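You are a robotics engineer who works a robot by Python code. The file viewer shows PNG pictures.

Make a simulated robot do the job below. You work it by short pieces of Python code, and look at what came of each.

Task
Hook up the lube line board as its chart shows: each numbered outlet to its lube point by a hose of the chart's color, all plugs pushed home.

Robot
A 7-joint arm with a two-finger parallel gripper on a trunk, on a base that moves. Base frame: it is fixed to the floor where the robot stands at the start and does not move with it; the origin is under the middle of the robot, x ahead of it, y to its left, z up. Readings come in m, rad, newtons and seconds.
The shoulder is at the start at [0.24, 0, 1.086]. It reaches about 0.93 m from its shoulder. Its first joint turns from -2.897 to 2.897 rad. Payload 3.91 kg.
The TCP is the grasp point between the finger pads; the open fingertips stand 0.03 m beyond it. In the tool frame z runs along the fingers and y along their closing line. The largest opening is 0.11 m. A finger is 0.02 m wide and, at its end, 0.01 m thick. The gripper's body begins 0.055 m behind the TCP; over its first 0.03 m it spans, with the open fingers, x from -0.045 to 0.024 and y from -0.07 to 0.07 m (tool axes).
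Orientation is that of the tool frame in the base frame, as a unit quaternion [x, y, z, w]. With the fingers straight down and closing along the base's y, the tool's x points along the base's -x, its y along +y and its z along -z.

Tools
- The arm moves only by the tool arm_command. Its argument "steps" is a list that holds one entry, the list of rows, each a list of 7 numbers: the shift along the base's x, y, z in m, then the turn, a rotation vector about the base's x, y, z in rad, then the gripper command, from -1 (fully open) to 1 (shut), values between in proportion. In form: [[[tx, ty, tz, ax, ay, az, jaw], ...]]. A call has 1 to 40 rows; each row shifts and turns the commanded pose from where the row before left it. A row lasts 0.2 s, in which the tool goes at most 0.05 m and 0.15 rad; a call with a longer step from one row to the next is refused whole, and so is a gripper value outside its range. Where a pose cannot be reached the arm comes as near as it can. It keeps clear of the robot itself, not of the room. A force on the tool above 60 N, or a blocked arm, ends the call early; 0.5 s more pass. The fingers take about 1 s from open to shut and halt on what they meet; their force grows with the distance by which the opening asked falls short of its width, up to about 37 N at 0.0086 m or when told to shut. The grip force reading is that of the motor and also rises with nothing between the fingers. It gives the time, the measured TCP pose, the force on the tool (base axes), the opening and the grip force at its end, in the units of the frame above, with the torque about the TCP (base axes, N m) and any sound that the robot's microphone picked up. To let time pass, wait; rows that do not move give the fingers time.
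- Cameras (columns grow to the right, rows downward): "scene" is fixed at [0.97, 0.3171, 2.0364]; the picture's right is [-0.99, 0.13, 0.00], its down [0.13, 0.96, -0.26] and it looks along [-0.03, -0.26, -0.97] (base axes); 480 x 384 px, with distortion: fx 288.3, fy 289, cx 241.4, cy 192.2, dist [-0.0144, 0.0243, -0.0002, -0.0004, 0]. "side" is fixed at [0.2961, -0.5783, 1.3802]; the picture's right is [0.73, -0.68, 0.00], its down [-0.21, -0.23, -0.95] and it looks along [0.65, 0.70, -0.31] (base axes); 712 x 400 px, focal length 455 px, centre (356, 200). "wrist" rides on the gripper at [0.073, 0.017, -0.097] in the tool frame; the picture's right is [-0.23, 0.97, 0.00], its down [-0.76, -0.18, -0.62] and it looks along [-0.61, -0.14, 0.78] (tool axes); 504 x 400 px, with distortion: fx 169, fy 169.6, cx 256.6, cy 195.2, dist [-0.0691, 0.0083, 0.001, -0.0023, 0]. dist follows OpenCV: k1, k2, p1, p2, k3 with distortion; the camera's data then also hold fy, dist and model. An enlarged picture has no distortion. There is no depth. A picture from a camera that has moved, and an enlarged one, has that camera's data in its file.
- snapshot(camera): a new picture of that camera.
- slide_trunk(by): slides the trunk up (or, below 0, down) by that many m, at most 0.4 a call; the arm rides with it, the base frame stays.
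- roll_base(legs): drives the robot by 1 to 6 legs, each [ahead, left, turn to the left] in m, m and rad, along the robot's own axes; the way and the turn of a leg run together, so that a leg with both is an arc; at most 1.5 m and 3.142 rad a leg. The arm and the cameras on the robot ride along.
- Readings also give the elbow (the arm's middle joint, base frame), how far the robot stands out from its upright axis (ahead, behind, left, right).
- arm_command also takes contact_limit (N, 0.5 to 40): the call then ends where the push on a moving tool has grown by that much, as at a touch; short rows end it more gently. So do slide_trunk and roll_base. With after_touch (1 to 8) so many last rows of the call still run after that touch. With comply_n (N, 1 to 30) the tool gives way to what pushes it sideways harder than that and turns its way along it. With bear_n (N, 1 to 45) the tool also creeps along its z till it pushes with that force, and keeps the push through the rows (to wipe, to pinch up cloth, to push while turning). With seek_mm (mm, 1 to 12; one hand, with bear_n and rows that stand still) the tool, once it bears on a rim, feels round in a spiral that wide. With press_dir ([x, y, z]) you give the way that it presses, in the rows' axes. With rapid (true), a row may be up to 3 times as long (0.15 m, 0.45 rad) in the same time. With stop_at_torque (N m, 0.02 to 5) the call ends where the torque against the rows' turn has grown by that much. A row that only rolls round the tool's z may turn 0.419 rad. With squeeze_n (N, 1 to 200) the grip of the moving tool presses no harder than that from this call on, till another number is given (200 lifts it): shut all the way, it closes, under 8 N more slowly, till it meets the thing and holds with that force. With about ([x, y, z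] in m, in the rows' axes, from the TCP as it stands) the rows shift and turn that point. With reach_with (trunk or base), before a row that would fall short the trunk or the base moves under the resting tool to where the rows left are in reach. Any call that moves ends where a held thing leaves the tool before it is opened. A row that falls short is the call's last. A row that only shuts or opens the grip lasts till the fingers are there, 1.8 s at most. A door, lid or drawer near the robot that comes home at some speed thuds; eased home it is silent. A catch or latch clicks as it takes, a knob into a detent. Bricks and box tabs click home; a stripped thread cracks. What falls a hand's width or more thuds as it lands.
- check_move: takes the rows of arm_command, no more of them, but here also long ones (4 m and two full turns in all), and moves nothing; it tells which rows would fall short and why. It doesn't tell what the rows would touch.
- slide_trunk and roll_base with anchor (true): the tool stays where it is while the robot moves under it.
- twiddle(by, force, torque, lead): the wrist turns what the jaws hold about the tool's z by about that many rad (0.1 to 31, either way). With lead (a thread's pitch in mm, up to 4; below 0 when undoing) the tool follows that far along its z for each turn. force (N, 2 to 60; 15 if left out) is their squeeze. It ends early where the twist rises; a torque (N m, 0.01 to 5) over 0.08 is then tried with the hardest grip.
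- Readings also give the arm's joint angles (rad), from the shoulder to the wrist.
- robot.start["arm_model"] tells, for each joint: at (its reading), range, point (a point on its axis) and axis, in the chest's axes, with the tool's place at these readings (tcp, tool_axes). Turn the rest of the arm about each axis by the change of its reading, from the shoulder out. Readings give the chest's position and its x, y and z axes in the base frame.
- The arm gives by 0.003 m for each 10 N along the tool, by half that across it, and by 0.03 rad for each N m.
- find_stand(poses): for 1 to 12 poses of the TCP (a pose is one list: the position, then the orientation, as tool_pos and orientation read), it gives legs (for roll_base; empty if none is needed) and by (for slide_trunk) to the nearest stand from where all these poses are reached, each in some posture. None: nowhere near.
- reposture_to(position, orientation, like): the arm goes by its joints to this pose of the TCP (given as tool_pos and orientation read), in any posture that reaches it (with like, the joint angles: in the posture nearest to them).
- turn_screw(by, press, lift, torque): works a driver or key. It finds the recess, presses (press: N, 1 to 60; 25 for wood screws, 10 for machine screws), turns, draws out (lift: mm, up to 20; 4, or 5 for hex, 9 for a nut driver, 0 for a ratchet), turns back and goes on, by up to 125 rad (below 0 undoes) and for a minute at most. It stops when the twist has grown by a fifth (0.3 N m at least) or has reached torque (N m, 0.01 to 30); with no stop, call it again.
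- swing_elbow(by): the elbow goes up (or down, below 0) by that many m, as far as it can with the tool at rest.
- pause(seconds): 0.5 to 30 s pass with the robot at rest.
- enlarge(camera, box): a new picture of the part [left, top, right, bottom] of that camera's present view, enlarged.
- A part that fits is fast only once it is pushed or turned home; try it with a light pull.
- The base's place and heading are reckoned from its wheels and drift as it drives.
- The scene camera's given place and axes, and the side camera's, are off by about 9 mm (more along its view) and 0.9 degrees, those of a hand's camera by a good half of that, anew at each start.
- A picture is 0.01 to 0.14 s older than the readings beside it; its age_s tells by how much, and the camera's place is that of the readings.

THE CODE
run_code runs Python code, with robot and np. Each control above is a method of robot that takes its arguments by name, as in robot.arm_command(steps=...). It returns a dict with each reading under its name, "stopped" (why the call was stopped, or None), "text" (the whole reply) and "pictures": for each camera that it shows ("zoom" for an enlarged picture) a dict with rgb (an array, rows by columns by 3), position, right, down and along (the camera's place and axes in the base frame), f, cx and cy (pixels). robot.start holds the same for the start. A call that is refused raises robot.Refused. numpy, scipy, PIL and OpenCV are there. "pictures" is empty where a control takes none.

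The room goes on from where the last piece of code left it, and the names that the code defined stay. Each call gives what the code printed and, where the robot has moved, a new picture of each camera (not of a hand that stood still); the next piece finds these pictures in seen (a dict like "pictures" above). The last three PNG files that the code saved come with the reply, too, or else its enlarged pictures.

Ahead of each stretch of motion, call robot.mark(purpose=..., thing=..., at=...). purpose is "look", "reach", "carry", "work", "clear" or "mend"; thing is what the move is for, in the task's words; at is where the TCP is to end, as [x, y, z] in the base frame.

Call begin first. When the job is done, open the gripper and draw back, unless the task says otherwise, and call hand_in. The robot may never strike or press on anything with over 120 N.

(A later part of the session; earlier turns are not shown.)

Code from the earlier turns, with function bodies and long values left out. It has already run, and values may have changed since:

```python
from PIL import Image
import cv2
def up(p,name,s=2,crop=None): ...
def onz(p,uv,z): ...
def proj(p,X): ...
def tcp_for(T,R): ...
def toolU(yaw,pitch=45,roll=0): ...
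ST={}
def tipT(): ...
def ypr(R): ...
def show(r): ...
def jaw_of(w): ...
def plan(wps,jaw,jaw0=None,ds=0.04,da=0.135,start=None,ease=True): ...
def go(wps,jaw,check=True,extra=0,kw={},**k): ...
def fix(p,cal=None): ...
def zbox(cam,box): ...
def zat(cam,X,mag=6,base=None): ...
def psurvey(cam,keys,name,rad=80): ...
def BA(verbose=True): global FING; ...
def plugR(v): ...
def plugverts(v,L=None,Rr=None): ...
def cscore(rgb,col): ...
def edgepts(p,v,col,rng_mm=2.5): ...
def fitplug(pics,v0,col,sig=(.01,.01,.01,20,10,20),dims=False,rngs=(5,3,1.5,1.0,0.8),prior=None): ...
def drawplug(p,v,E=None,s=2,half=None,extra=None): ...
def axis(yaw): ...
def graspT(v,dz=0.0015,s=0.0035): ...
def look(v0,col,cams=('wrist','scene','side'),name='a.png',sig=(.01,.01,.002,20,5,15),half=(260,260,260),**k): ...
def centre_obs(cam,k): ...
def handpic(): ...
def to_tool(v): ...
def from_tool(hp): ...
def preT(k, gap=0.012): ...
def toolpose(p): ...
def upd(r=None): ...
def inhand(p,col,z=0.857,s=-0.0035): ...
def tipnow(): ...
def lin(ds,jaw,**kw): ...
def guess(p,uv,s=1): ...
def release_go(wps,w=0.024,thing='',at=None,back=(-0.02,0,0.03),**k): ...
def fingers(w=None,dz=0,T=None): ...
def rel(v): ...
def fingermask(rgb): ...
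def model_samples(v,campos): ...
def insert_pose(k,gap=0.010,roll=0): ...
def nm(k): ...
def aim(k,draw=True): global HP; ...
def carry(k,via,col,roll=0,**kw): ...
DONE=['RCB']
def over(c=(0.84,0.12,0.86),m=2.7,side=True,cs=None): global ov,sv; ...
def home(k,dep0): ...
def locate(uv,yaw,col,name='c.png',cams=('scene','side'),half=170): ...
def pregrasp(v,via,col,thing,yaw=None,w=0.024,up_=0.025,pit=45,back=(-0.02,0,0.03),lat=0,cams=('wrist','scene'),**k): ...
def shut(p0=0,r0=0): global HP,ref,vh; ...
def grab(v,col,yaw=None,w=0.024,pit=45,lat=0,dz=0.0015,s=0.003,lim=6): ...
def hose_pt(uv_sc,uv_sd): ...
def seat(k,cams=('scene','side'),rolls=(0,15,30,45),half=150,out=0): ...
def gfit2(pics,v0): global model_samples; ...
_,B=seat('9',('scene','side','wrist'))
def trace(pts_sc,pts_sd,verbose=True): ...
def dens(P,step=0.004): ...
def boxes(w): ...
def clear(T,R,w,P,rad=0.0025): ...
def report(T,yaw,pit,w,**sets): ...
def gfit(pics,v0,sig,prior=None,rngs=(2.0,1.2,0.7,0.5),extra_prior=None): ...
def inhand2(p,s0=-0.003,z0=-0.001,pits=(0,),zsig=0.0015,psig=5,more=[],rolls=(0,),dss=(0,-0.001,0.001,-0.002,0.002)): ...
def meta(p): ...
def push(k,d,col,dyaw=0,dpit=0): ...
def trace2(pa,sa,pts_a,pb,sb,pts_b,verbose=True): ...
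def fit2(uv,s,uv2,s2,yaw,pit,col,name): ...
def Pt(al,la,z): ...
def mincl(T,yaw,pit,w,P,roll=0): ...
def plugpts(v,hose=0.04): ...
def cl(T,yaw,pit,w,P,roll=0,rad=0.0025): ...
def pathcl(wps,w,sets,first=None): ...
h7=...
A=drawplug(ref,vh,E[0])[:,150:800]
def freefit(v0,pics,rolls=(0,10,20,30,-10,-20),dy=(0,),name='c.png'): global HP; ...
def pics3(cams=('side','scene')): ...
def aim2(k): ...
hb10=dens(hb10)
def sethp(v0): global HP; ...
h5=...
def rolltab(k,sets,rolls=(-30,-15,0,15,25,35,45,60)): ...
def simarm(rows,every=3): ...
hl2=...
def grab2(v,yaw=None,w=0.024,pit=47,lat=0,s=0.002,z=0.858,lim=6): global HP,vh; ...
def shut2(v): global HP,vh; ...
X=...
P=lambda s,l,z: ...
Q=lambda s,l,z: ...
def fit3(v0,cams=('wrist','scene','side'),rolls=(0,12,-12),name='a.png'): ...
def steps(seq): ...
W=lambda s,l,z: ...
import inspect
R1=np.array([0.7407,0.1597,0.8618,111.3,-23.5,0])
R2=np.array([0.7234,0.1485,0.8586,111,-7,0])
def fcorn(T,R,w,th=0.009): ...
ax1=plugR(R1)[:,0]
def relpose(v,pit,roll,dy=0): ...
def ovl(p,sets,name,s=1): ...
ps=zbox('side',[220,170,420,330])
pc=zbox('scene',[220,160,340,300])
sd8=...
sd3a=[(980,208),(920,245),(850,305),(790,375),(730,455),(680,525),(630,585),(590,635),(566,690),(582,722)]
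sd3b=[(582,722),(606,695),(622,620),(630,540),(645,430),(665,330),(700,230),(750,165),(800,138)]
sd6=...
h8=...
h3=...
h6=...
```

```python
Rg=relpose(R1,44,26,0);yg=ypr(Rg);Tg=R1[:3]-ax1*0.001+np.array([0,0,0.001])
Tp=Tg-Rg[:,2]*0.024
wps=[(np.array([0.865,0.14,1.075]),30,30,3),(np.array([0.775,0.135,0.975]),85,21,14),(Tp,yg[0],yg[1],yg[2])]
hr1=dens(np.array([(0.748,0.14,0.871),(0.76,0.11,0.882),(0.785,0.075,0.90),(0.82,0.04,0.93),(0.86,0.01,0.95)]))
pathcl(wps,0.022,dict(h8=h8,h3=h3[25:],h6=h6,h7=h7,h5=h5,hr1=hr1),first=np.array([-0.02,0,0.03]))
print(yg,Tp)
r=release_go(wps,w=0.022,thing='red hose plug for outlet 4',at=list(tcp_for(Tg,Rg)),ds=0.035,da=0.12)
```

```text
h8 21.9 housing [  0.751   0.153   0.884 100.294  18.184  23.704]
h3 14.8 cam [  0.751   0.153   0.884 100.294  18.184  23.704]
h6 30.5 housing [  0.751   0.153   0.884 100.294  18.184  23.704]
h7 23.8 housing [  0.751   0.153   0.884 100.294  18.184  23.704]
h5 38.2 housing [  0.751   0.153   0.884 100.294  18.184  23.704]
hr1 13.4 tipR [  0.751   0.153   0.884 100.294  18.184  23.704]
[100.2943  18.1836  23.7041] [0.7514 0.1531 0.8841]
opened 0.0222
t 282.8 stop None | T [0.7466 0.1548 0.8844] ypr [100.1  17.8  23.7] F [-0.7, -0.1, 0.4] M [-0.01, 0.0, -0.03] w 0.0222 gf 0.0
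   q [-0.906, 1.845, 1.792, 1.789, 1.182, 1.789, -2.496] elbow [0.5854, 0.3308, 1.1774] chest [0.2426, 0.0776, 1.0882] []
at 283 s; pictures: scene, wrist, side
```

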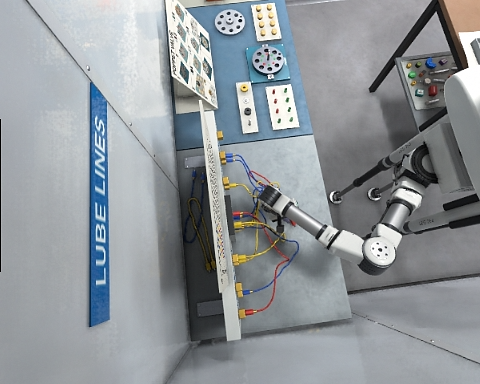

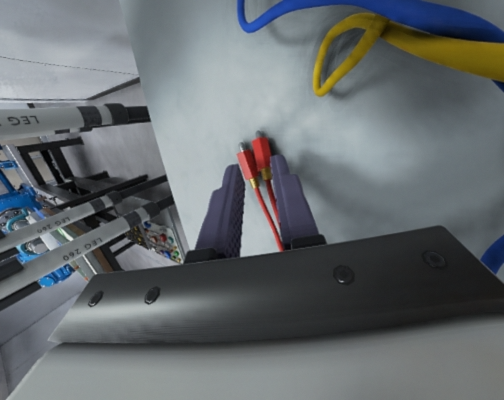

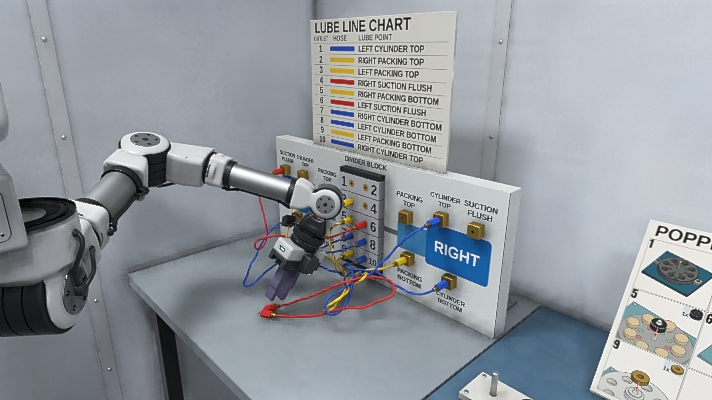

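```python
R1=fit3(R1.copy(),cams=('wrist','side','scene'),rolls=(0,),name='a.png');R2=fit3(R2.copy(),cams=('wrist','side','scene'),rolls=(0,),name='b.png')
P1=plugpts(R1);P2=plugpts(R2);ax1=plugR(R1)[:,0]
Rn=ST['R'];y=ypr(Rn)
upv=np.cross(Rn[:,1],ax1);upv*=np.sign(upv[2]);upv/=np.linalg.norm(upv)
for s in(0.001,-0.001,-0.003):
  for h in(0,0.001,0.002):
    T=R1[:3]+ax1*s+upv*h
    print(s,h,[round(1000*x,1) for x in(cl(T,y[0],y[1],0.022,P2,y[2],0)[0],cl(T,y[0],y[1],0.022,P1,y[2],0)[0],fcorn(T,Rn,0.022,0.008)[:,2].min()-0.85)],((T-tipT())@Rn*1000).round(1))
up(zat('side',tipT()),'c.png',1.5)
```

```text
fit [  0.7413   0.1614   0.861  112.2654 -23.2052  -4.2431] rel [  7.4   4.1 -23.4] 0.79 177
fit [  0.7238   0.1502   0.8578 111.9773  -8.2526  -2.2881] rel [ -0.5  23.3 -26.6] 0.69 146
0.001 0 [np.float64(0.1), np.float64(3.8), np.float64(0.1)] [ 0.7  5.7 25. ]
0.001 0.001 [np.float64(0.8), np.float64(3.9), np.float64(1.0)] [ 1.4  5.7 24.2]
0.001 0.002 [np.float64(1.5), np.float64(3.9), np.float64(1.8)] [ 2.1  5.7 23.5]
-0.001 0 [np.float64(-0.2), np.float64(3.9), np.float64(0.9)] [-0.7  5.7 23.6]
-0.001 0.001 [np.float64(0.5), np.float64(3.9), np.float64(1.8)] [-0.   5.7 22.9]
-0.001 0.002 [np.float64(1.3), np.float64(3.9), np.float64(2.6)] [ 0.7  5.7 22.1]
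-0.003 0 [np.float64(0.2), np.float64(3.8), np.float64(1.7)] [-2.1  5.7 22.2]
-0.003 0.001 [np.float64(0.9), np.float64(3.9), np.float64(2.5)] [-1.5  5.7 21.5]
-0.003 0.002 [np.float64(1.9), np.float64(3.9), np.float64(3.4)] [-0.8  5.7 20.8]
at 283 s; pictures: a.png, b.png, c.png
```

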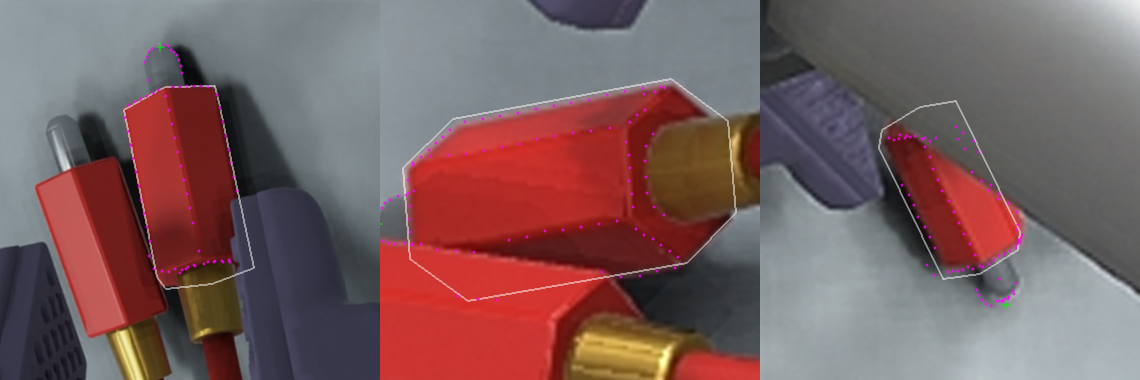

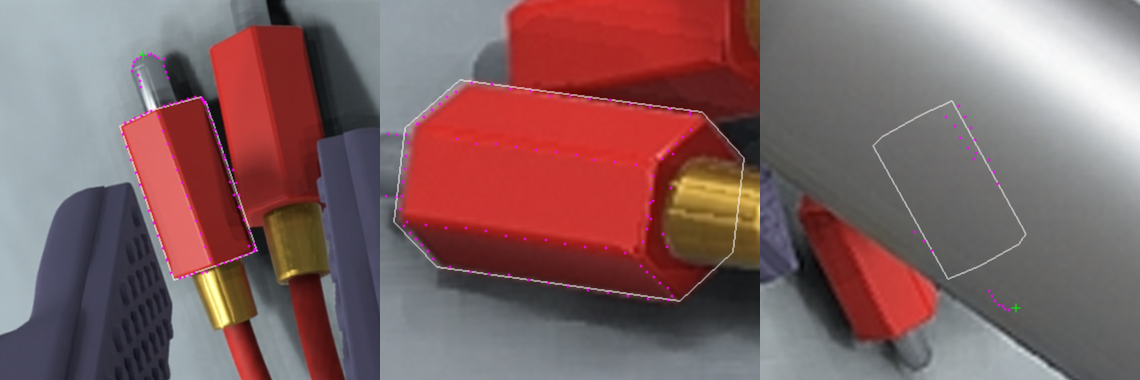

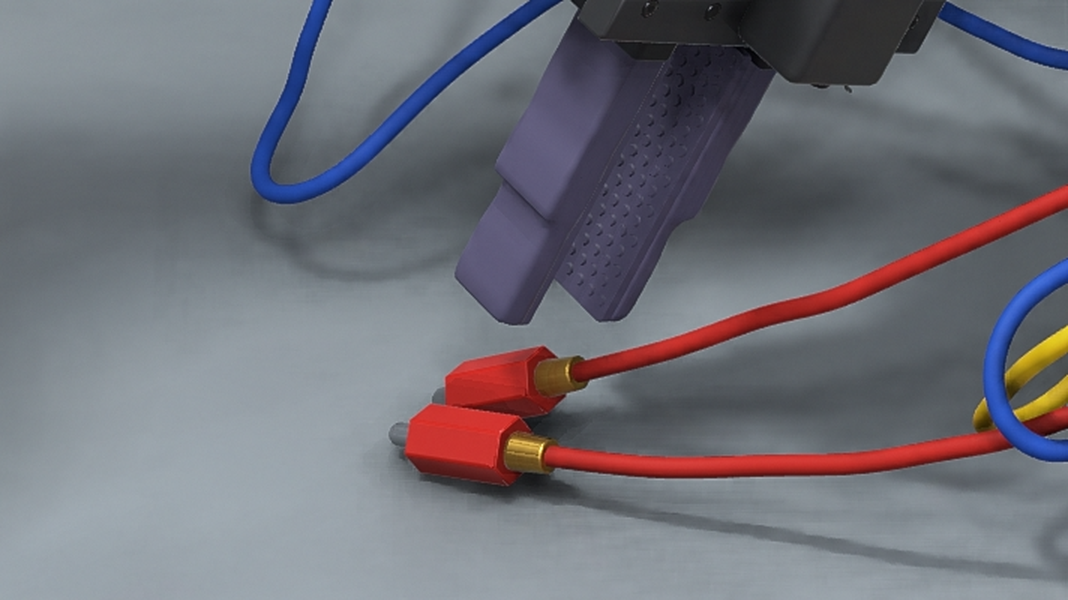

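```python
Tg=R1[:3]-ax1*0.002+upv*0.0016-Rn[:,1]*0.0005
T0=tipT();dl=(Tg-T0)@Rn
mid=T0+Rn@np.array([dl[0],dl[1],dl[2]*0.4])
r=go([(mid,*y),(Tg,*y)],jaw_of(0.022),ds=0.012,kw=dict(contact_limit=4))
print('off',((tipT()-Tg)@Rn*1000).round(1))
A=zat('side',tipT())['rgb'];B=zbox('wrist',[216,130,316,210])['rgb'];Image.fromarray(np.hstack([A,B])).resize((1824,600)).save('c.png')
```

```text
t 284.0 stop None | T [0.7425 0.1604 0.8642] ypr [100.1  17.8  23.7] F [-0.2, 0.3, -0.8] M [-0.03, 0.03, 0.04] w 0.0222 gf 0.0
   q [-0.916, 1.822, 1.824, 1.801, 1.215, 1.759, -2.491] elbow [0.5852, 0.3322, 1.1661] chest [0.2427, 0.0777, 1.0882] []
off [ 0.3  0.1 -1. ]
Traceback (most recent call last):
  File "code180", line 6, in <module>
    A=zat('side',tipT())['rgb'];B=zbox('wrist',[216,130,316,210])['rgb'];Image.fromarray(np.hstack([A,B])).resize((1824,600)).save('c.png')
                                                                                         ~~~~~~~~~^^^^^^^
ValueError: all the input array dimensions except for the concatenation axis must match exactly, but along dimension 0, the array at index 0 has size 400 and the array at index 1 has size 396
at 284 s; pictures: scene, wrist, side, 1520_zoom.png, 1521_zoom.png
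```

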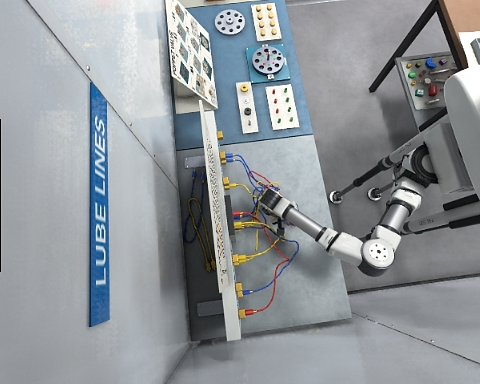

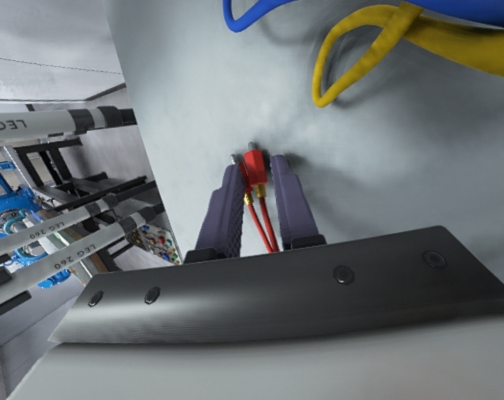

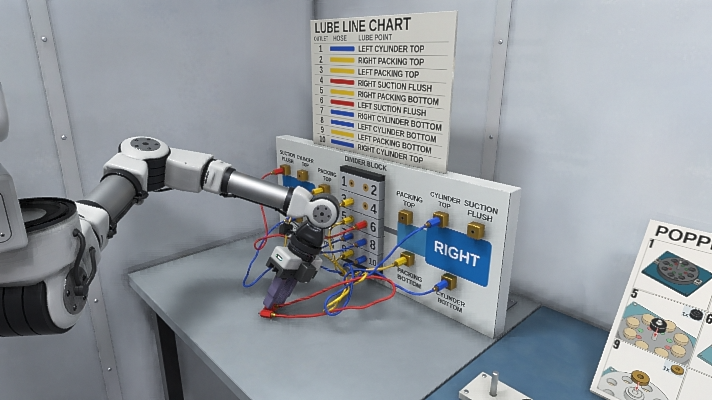

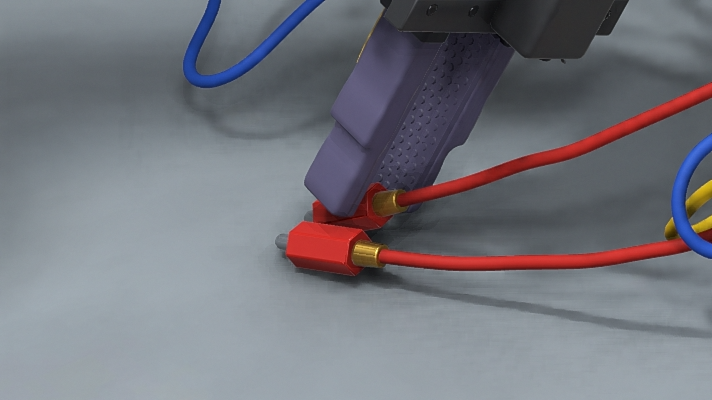

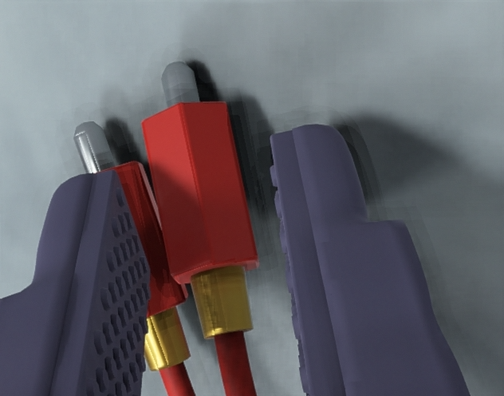

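```python
r=upd(robot.arm_command(steps=[[[0,0,0,0,0,0,1.0]]]));show(r)
v0=R1.copy();sethp(v0)
HP,vh=freefit(v0,pics3(),rolls=(0,-6,6),dy=(0,-3),name='c.png');print(HP[0].round(4));print(insert_pose('4'))
```

```text
t 284.8 stop None | T [0.7423 0.1605 0.8642] ypr [100.1  17.8  23.7] F [0.3, 0.4, -0.1] M [0.0, 0.02, 0.02] w 0.0128 gf 37.1
   q [-0.918, 1.822, 1.824, 1.801, 1.215, 1.759, -2.491] elbow [0.5832, 0.3362, 1.1704] chest [0.2427, 0.0777, 1.0882] []
fit [  0.741    0.1606   0.862  111.21   -24.791   -8.1424] rel [ 0.3  1.2 -2.3] med 0.62 138
[-0.0005 -0.0002  0.0326]
(array([0.9459, 0.1229, 1.0465]), np.float64(0.9625288601927855), np.float64(44.806404060344455), 0)
at 285 s; pictures: scene, wrist, side, c.png
```

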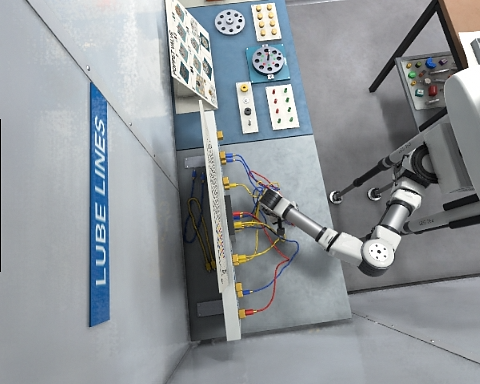

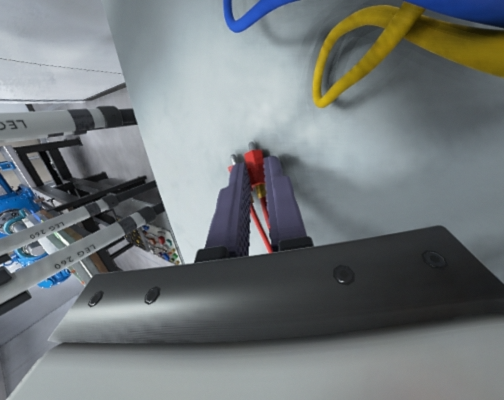

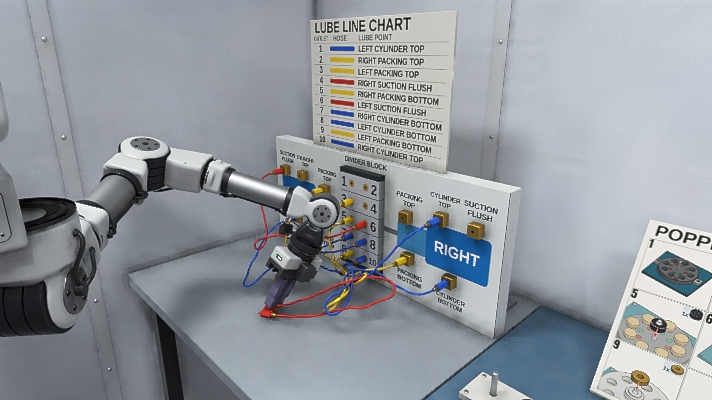

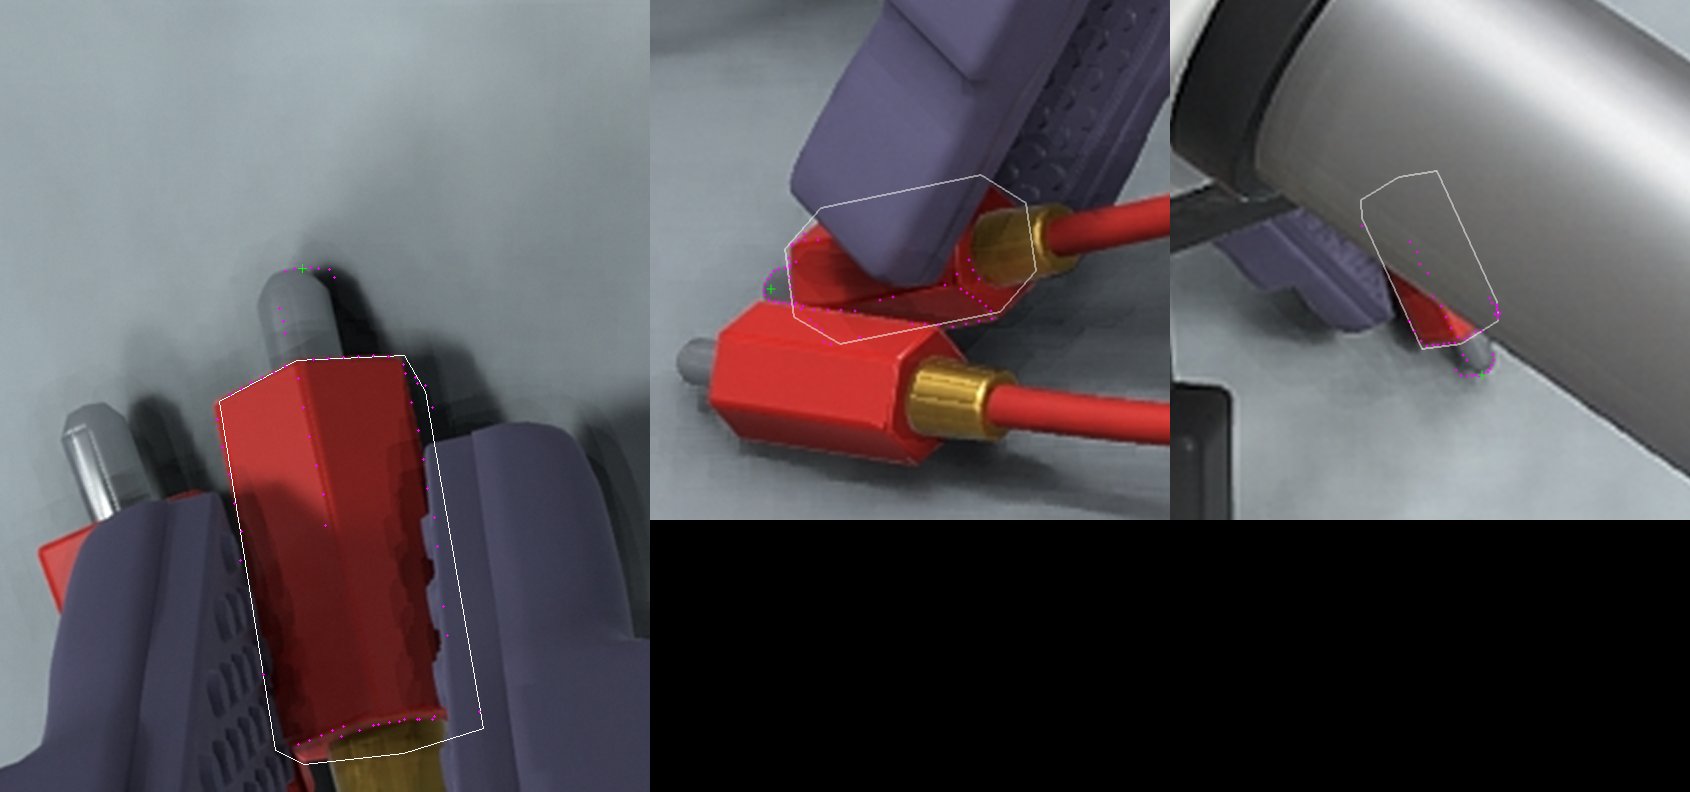

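```python
ip=insert_pose('4')
via=[(np.array([0.741,0.152,0.895]),98,20,17),(np.array([0.76,0.125,0.975]),65,30,5),(np.array([0.825,0.11,1.035]),20,42,0),(np.array([0.90,0.12,1.047]),ip[1],ip[2],0)]
pathcl(via+[ip],0.013,dict(h8=h8,h3=h3,h6=h6,h7=h7,h5=h5,hb10=hb10))
d=carry('4',via,'red')
HP,vh=freefit(from_tool(HP),pics3(),rolls=(from_tool(HP)[5],from_tool(HP)[5]+5));d=aim2('4')
```

```text
h8 19.8 housing [  0.742   0.161   0.864 100.081  17.781  23.697]
h3 11.3 cam [  0.742   0.161   0.864 100.081  17.781  23.697]
h6 24.2 cam [  0.742   0.161   0.864 100.081  17.781  23.697]
h7 22.8 housing [  0.742   0.161   0.864 100.081  17.781  23.697]
h5 39.1 housing [  0.742   0.161   0.864 100.081  17.781  23.697]
hb10 39.8 wrist [  0.742   0.161   0.864 100.081  17.781  23.697]
t 289.1 stop None | T [0.9478 0.1215 1.0466] ypr [ 1.1 44.8 -0.2] F [-1.4, 0.3, -0.5] M [0.02, -0.05, -0.02] w 0.0128 gf 36.9
   q [-1.101, 1.756, 1.358, 1.965, 1.953, 1.222, -0.993] elbow [0.5324, 0.3762, 1.1618] chest [0.2427, 0.0776, 1.0887] []
hole-tip mm [ 8.4  2.1 -0.2] by map [ 8.2  1.4 -0.2] plug ypr [  0.6   0.  -34.4]
fit [  0.9492   0.1219   1.0442   3.2249  -0.0374 -28.8482] rel [ 1.5  0.4 -2.4] med 0.59 139
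hole-tip: wrist [8.3 0.9 0.3] map [8.2 0.2 0.1]
at 289 s; pictures: scene, wrist, side, aim.png, c.png
```

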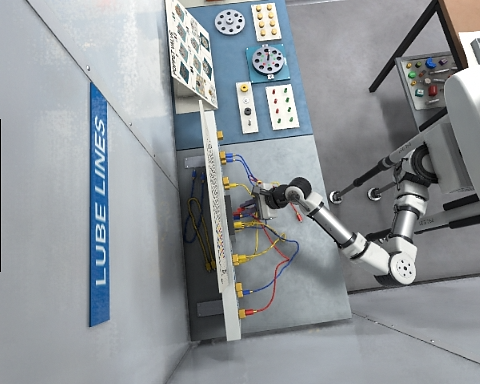

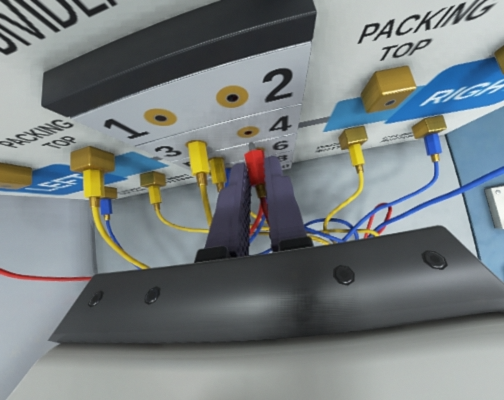

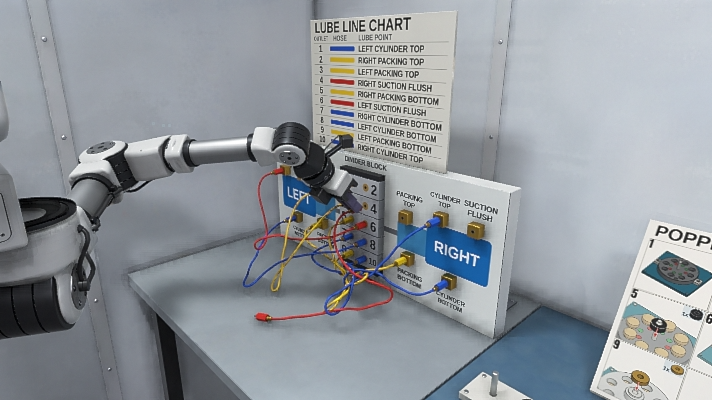

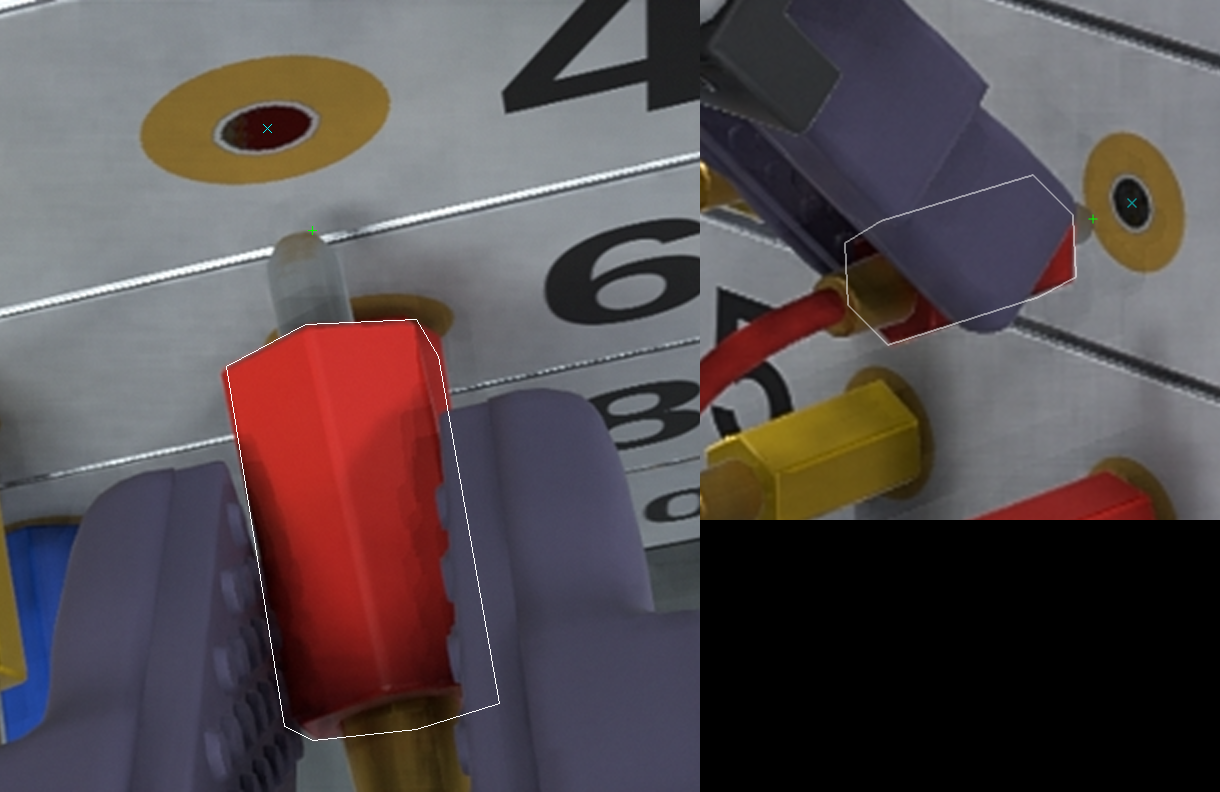

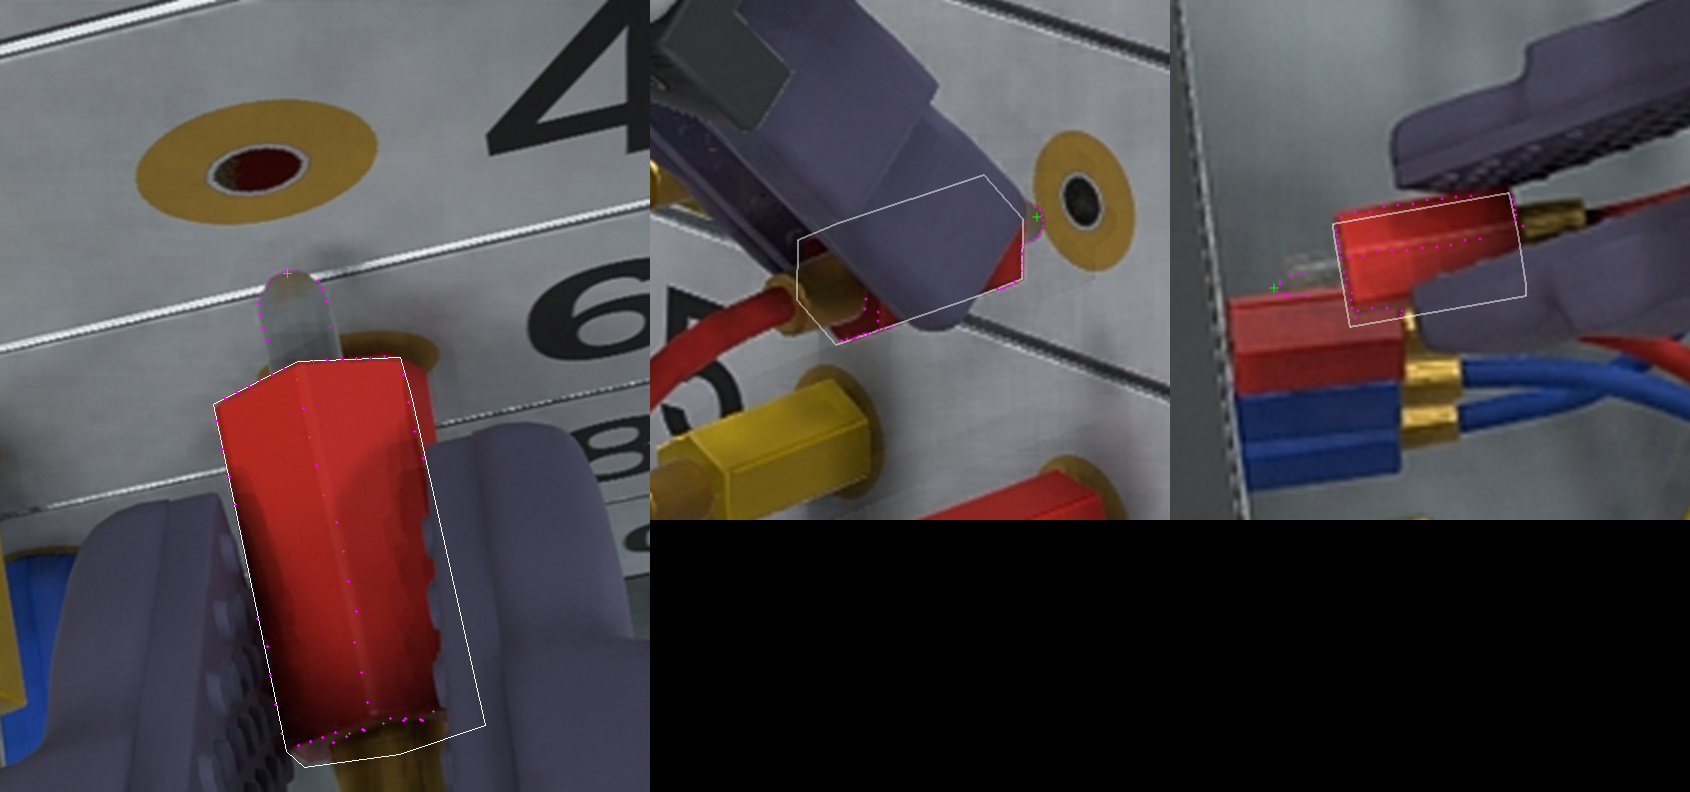

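```python
print(push('4',np.array([0.0083,0.0008,0.0002]),'red',dyaw=-1.5))
```

```text
t 290.2 stop None | T [0.9606 0.1236 1.0463] ypr [-0.1 44.6 -0.3] F [-4.4, 0.8, -0.8] M [0.02, 0.12, 0.03] w 0.0128 gf 36.9
   q [-1.082, 1.749, 1.363, 1.916, 1.937, 1.203, -0.939] elbow [0.5382, 0.374, 1.1602] chest [0.2423, 0.0777, 1.0888] []
   depth 4.6
t 291.2 stop None | T [0.9661 0.1215 1.0469] ypr [-0.  44.1  0. ] F [-13.7, 2.5, 0.5] M [0.12, 0.31, 0.1] w 0.0128 gf 36.9
   q [-1.063, 1.751, 1.37, 1.887, 1.932, 1.204, -0.929] elbow [0.5474, 0.3694, 1.1586] chest [0.2435, 0.0763, 1.0887] [('heard', 'snap')]
   >> heard: snap
   depth 10.0 snap True
t 292.1 stop None | T [0.9663 0.1242 1.0461] ypr [-0.  45.3 -0.1] F [5.1, 2.6, 2.2] M [0.07, -0.2, 0.07] w 0.0128 gf 37.4
   q [-1.075, 1.745, 1.37, 1.908, 1.955, 1.192, -0.942] elbow [0.5394, 0.3735, 1.1552] chest [0.2445, 0.0756, 1.0893] []
   pull 5.1 depth 10.3
True
at 292 s; pictures: scene, wrist, side, in.png
```

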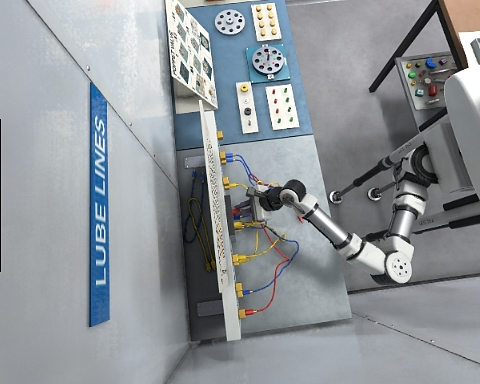

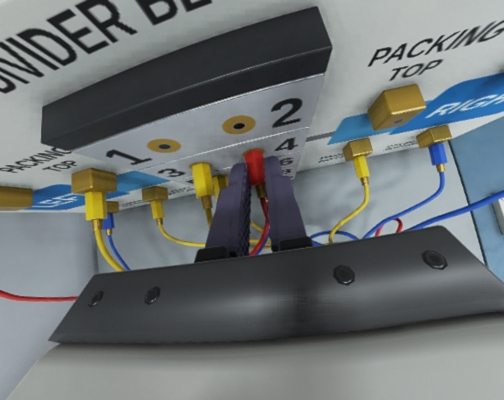

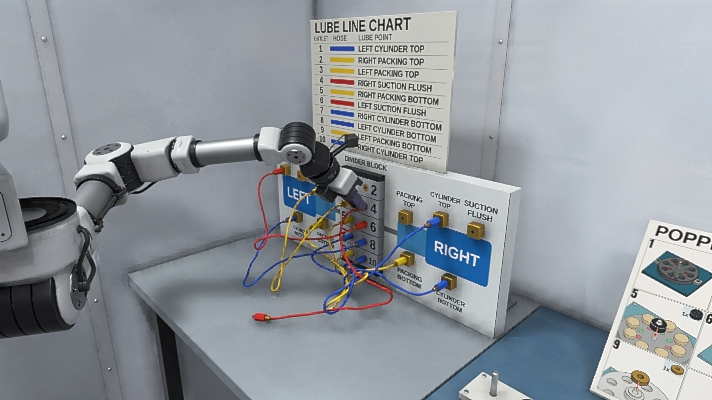

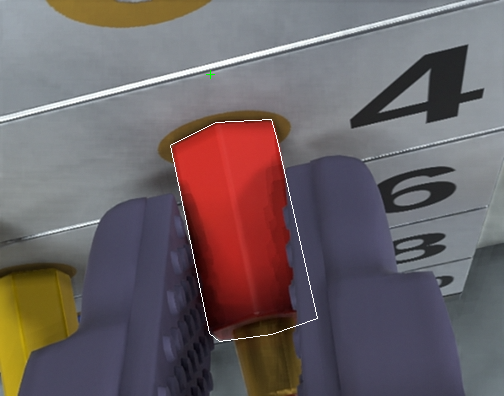

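```python
DONE.append('4')
ps=zbox('side',[235,190,435,345]);pc=zbox('scene',[220,140,330,250])
up(ps,'a.png',2.4);up(pc,'b.png',2.4)
X=onz(fix(seen['side']),(262,317),0.857);print(X)
R2=fit3(np.r_[X,118,-3,0],cams=('side','scene'),rolls=(0,15,-15),name='c.png')
```

```text
Traceback (most recent call last):
  File "code184", line 4, in <module>
    X=onz(fix(seen['side']),(262,317),0.857);print(X)
          ~~~^^^^^^^^^^^^^^
  File "code13", line 6, in fix
    c=(cal or CAL)[p['cam']];R=camR(p);q=dict(p)
                   ~^^^^^^^
KeyError: 'cam'
at 292 s; pictures: a.png, b.png
```

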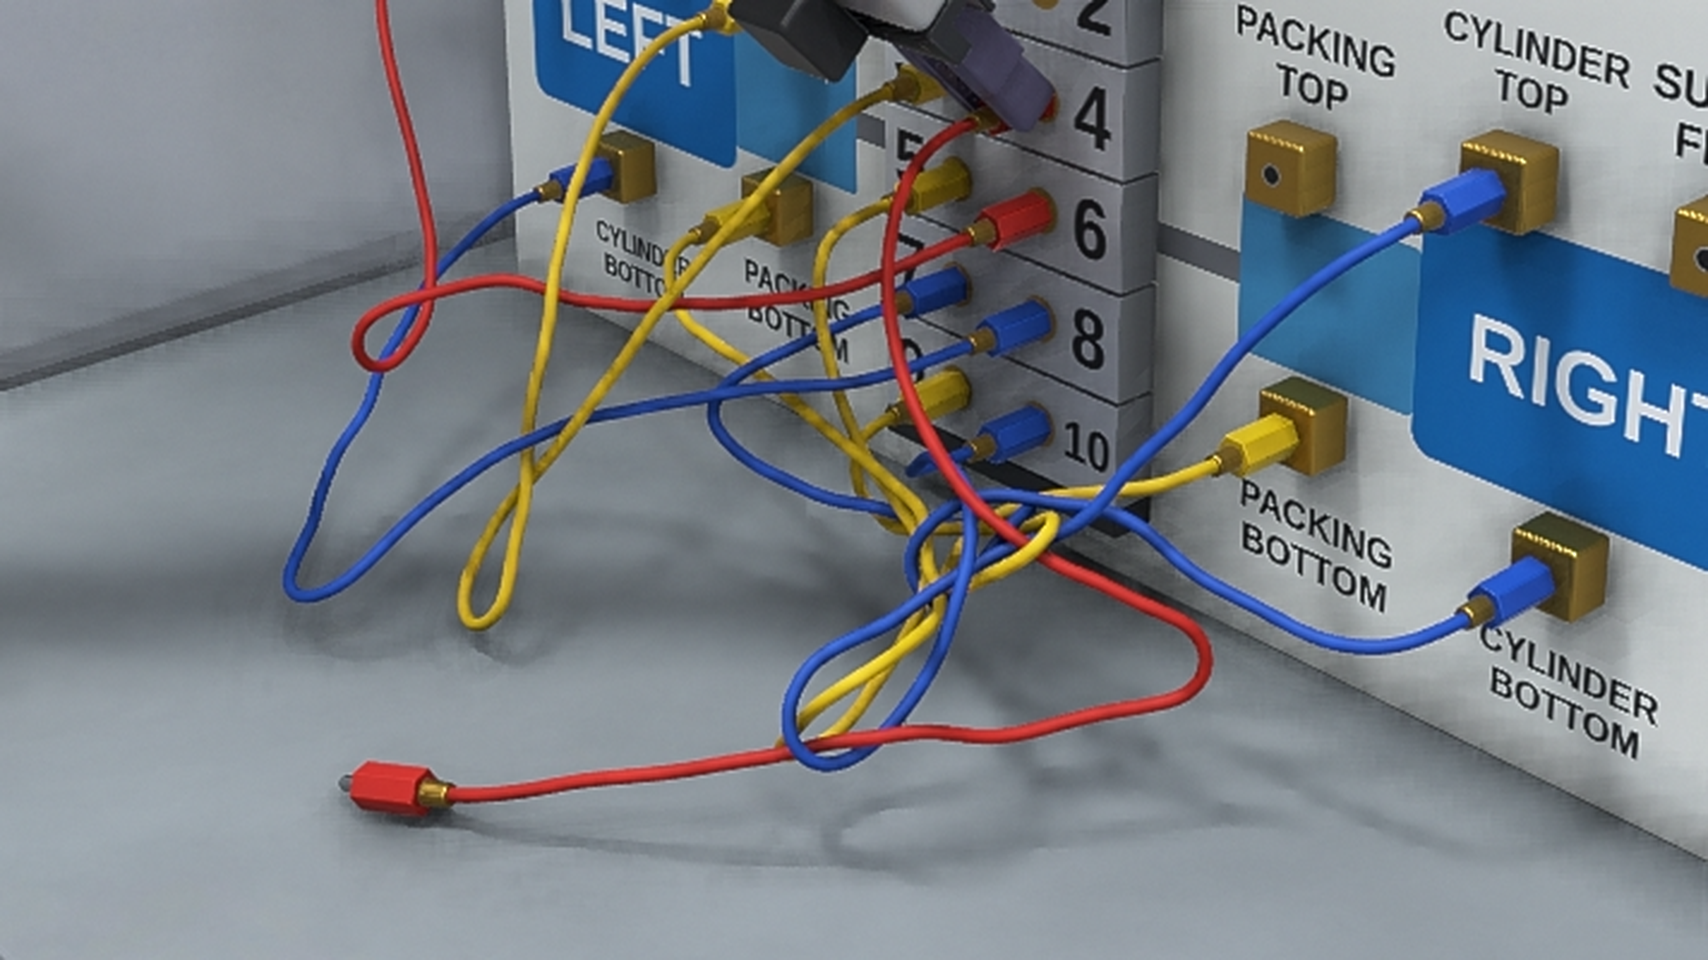

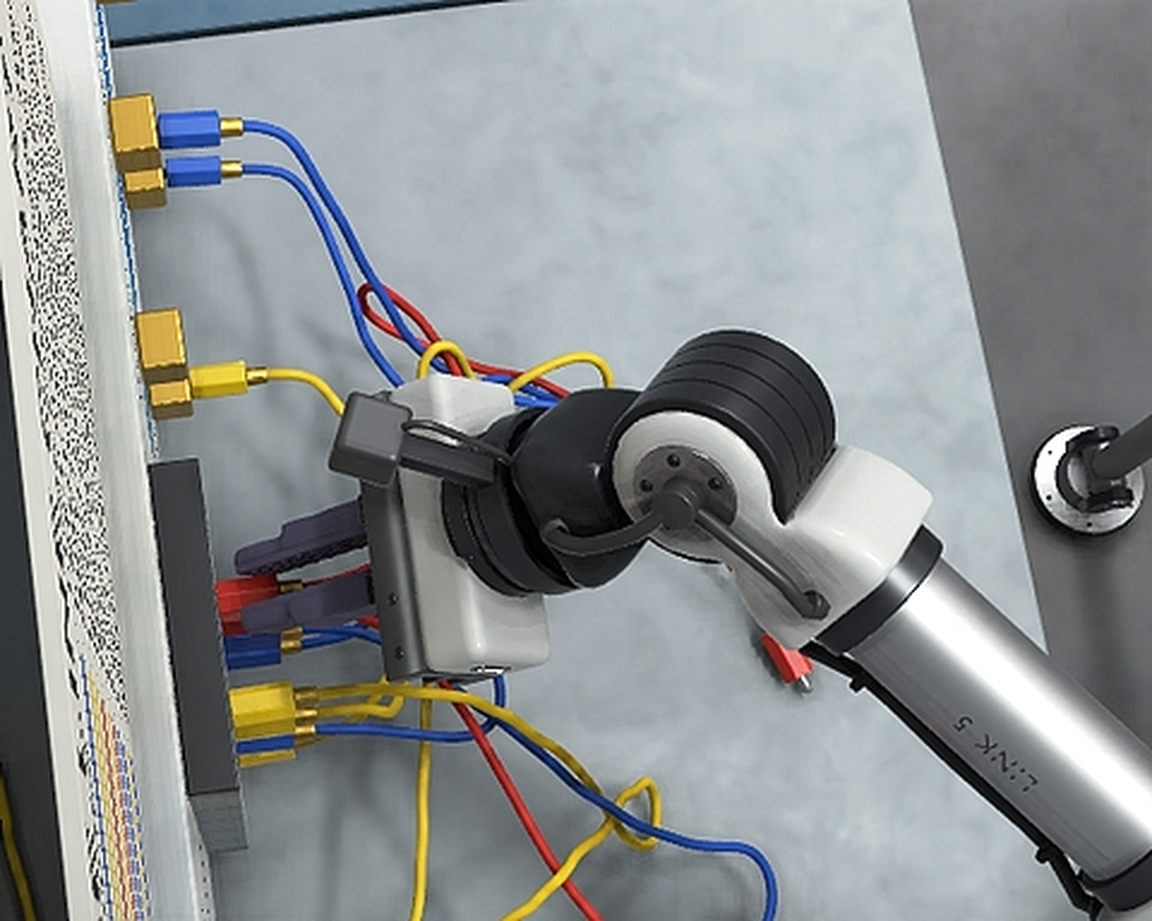

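```python
X=onz(fix(ps),np.array([392,788])/2.4,0.858);print(X)
R2=fit3(np.r_[X,118,-5,0],cams=('side','scene'),rolls=(0,15,-15),name='c.png')
hub=dens(np.array([(0.87,0.03,0.945),(0.83,0.035,0.925),(0.79,0.035,0.905),(0.785,0.03,0.885),(0.82,0.03,0.90),(0.86,0.03,0.94)]))
h4=dens(np.array([(0.97,0.123,1.044),(0.93,0.12,1.038),(0.895,0.105,1.015),(0.875,0.07,0.98),(0.87,0.02,0.955),(0.88,-0.03,0.935),(0.885,-0.065,0.92),(0.86,-0.05,0.90),(0.82,0.0,0.89),(0.785,0.045,0.885),(0.75,0.095,0.87),(0.73,0.128,0.861)]))
ovl(ps,[(h4[::3],(0,255,255)),(hub[::3],(255,0,255))],'a.png',2)
yaw=R2[3];pit=38
T=np.r_[R2[:2],0.858]+axis(yaw)*0.002;Rg=toolU(yaw,pit);Tp=T-Rg[:,2]*0.026
wps=[(np.array([0.86,0.12,1.07]),30,42),(np.array([0.76,0.115,0.98]),88,38),(Tp,yaw,pit)]
pathcl(wps,0.026,dict(h8=h8,h3=h3,h6=h6,h7=h7,h4=h4[20:-25],hub=hub),first=np.array([-0.02,0,0.03]))
print(simarm(plan([(tipT()+np.array([-0.02,0,0.03]),*ypr(ST['R']))]+wps,jaw_of(0.026)),6))
```

```text
[0.7072 0.1482 0.858 ]
fit [  0.7073   0.1464   0.8587 112.4038  -8.688   -0.8806] rel [-259.    22.2 -187.5] 0.37 190
h8 81.9 tipR [ 0.966  0.124  1.046 -0.002 45.276 -0.087]
h3 19.5 tipL [ 0.966  0.124  1.046 -0.002 45.276 -0.087]
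h6 39.7 tipR [ 0.966  0.124  1.046 -0.002 45.276 -0.087]
h7 83.0 housing [  0.713   0.133   0.878 112.404  38.      0.   ]
h4 39.5 bulge [  0.713   0.133   0.878 112.404  38.      0.   ]
hub 34.5 bulge [  0.713   0.133   0.878 112.404  38.      0.   ]
0 tcp [0.934 0.124 1.088] elbow [0.534 0.373 1.168] wrist [0.788 0.124 1.232] q [-1.09  1.77  1.33  1.92  1.91  1.22 -0.94] 
6 tcp [0.835 0.108 1.091] elbow [0.541 0.345 1.229] wrist [0.722 0.032 1.244] q [-1.04  1.95  1.32  2.13  1.84  1.68 -1.69] 
12 tcp [0.782 0.098 1.04 ] elbow [0.589 0.304 1.226] wrist [ 0.741 -0.023  1.2  ] q [-0.85  1.95  1.48  2.08  1.62  1.99 -2.41] 
18 tcp [0.725 0.113 0.918] elbow [0.6   0.248 1.276] wrist [ 0.771 -0.004  1.08 ] q [-0.69  2.16  2.02  2.05  1.24  1.61 -3.  ] ERR 0.006
19 tcp [0.72  0.116 0.902] elbow [0.604 0.245 1.275] wrist [0.778 0.007 1.066] q [-0.67  2.16  2.08  2.03  1.21  1.57 -3.  ] ERR 0.015
None
at 292 s; pictures: c.png, a.png
```

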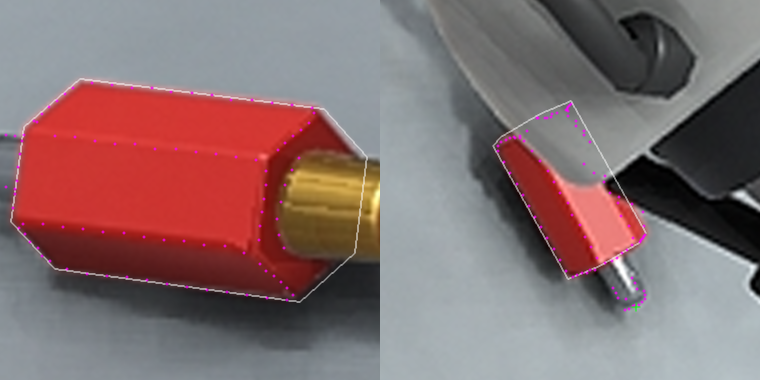

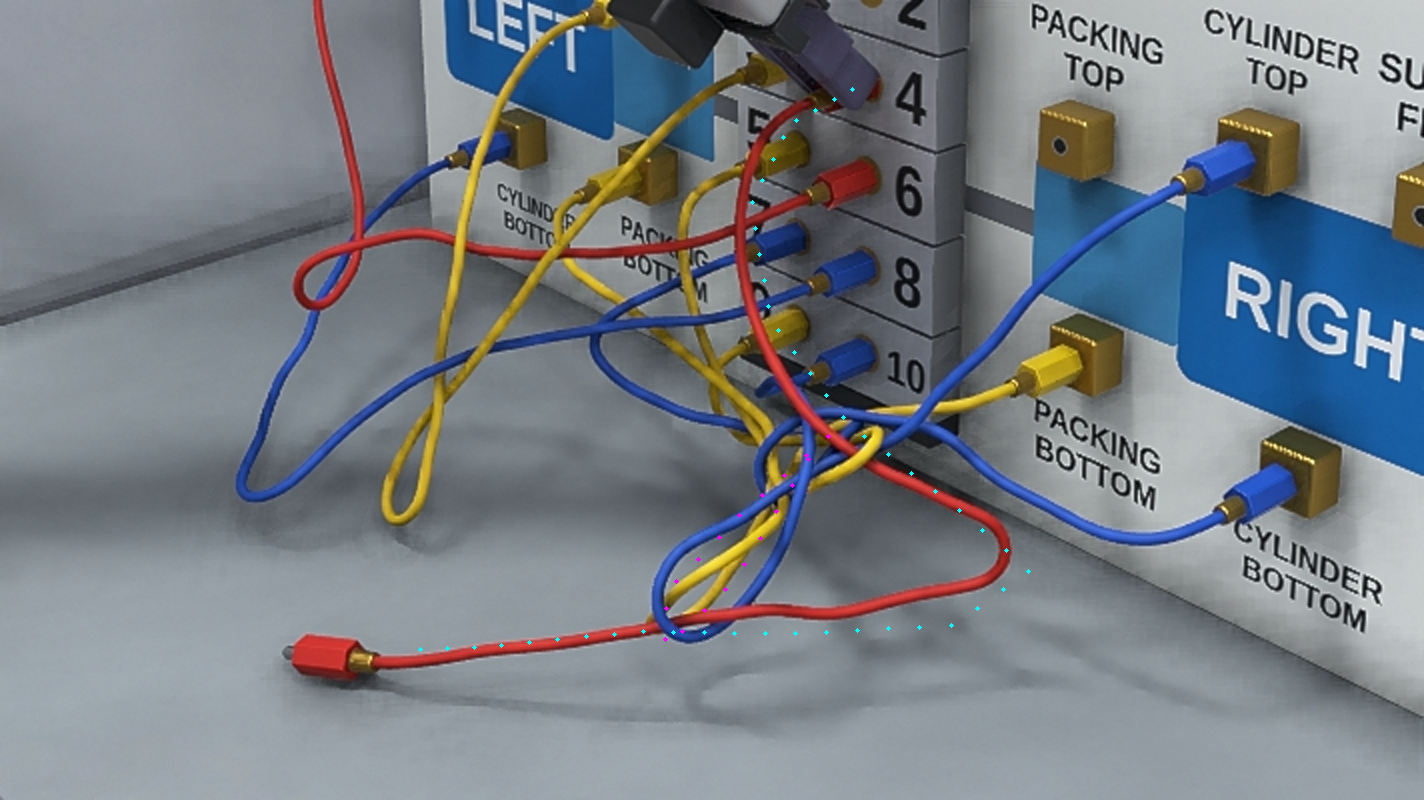

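```python
yaw=92;pit=34
T=np.r_[R2[:2],0.858]+axis(yaw)*0.002;Rg=toolU(yaw,pit);Tp=T-Rg[:,2]*0.026
wps=[(np.array([0.85,0.12,1.065]),25,41),(np.array([0.75,0.12,0.975]),72,35),(Tp,yaw,pit)]
pathcl(wps,0.034,dict(h8=h8,h3=h3,h6=h6,h7=h7,h4=h4[20:-25],hub=hub),first=np.array([-0.02,0,0.03]))
simarm(plan([(tipT()+np.array([-0.02,0,0.03]),*ypr(ST['R']))]+wps,jaw_of(0.034)),6)
robot.mark(purpose='clear',thing='red plug that is home in outlet 4',at=list(ST['p']+np.array([-0.02,0,0.03])))
r=upd(robot.arm_command(steps=[[[0,0,0,0,0,0,jaw_of(0.023)]]]))
robot.mark(purpose='reach',thing='red hose plug for RIGHT SUCTION FLUSH',at=list(tcp_for(T,Rg)))
rows=plan([(tipT()+np.array([-0.02,0,0.03]),*ypr(ST['R']))]+wps,jaw_of(0.034),ds=0.035,da=0.12)
for row in rows[:4]:row[6]=jaw_of(0.023)
c=robot.check_move(steps=[rows]);print(c['text'][:200])
if 'every row is in reach' in c['text']:
    r=upd(robot.arm_command(steps=[rows]));show(r)
    R2=fit3(R2.copy(),cams=('wrist','side','scene'),rolls=(0,),name='a.png')
```

```text
h8 82.6 tipR [ 0.966  0.124  1.046 -0.002 45.276 -0.087]
h3 15.5 tipL [ 0.966  0.124  1.046 -0.002 45.276 -0.087]
h6 41.1 tipR [ 0.966  0.124  1.046 -0.002 45.276 -0.087]
h7 82.6 tipL [ 0.966  0.124  1.046 -0.002 45.276 -0.087]
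h4 46.2 tipR [ 0.9    0.122  1.073  8.57  43.743 -0.047]
hub 51.1 housing [ 0.708  0.134  0.88  92.    34.     0.   ]
0 tcp [0.934 0.124 1.089] elbow [0.534 0.373 1.168] wrist [0.788 0.124 1.233] q [-1.09  1.77  1.33  1.92  1.91  1.22 -0.94] 
6 tcp [0.806 0.109 1.077] elbow [0.532 0.352 1.228] wrist [0.701 0.032 1.235] q [-1.07  1.94  1.31  2.2   1.79  1.7  -1.77] 
12 tcp [0.738 0.104 0.987] elbow [0.579 0.325 1.204] wrist [ 0.709 -0.009  1.155] q [-0.91  1.9   1.53  2.23  1.6   1.93 -2.59] 
15 tcp [0.708 0.117 0.904] elbow [0.59  0.332 1.159] wrist [0.712 0.002 1.074] q [-0.9   1.78  1.72  2.25  1.62  1.91 -2.91] 
every row is in reach
t 297.0 stop None | T [0.7046 0.1324 0.8799] ypr [91.8 33.6 -0.4] F [-0.2, -0.1, -1.6] M [0.01, 0.03, 0.0] w 0.0338 gf 0.0
   q [-0.888, 1.864, 1.758, 2.255, 1.585, 1.817, -2.925] elbow [0.5906, 0.3253, 1.1907] chest [0.2439, 0.0762, 1.0883] []
fit [  0.7069   0.1469   0.8586 112.5666  -8.6902   0.778 ] rel [ 14.4  -2.8 -21.3] 0.53 209
at 297 s; pictures: scene, wrist, side, a.png
```

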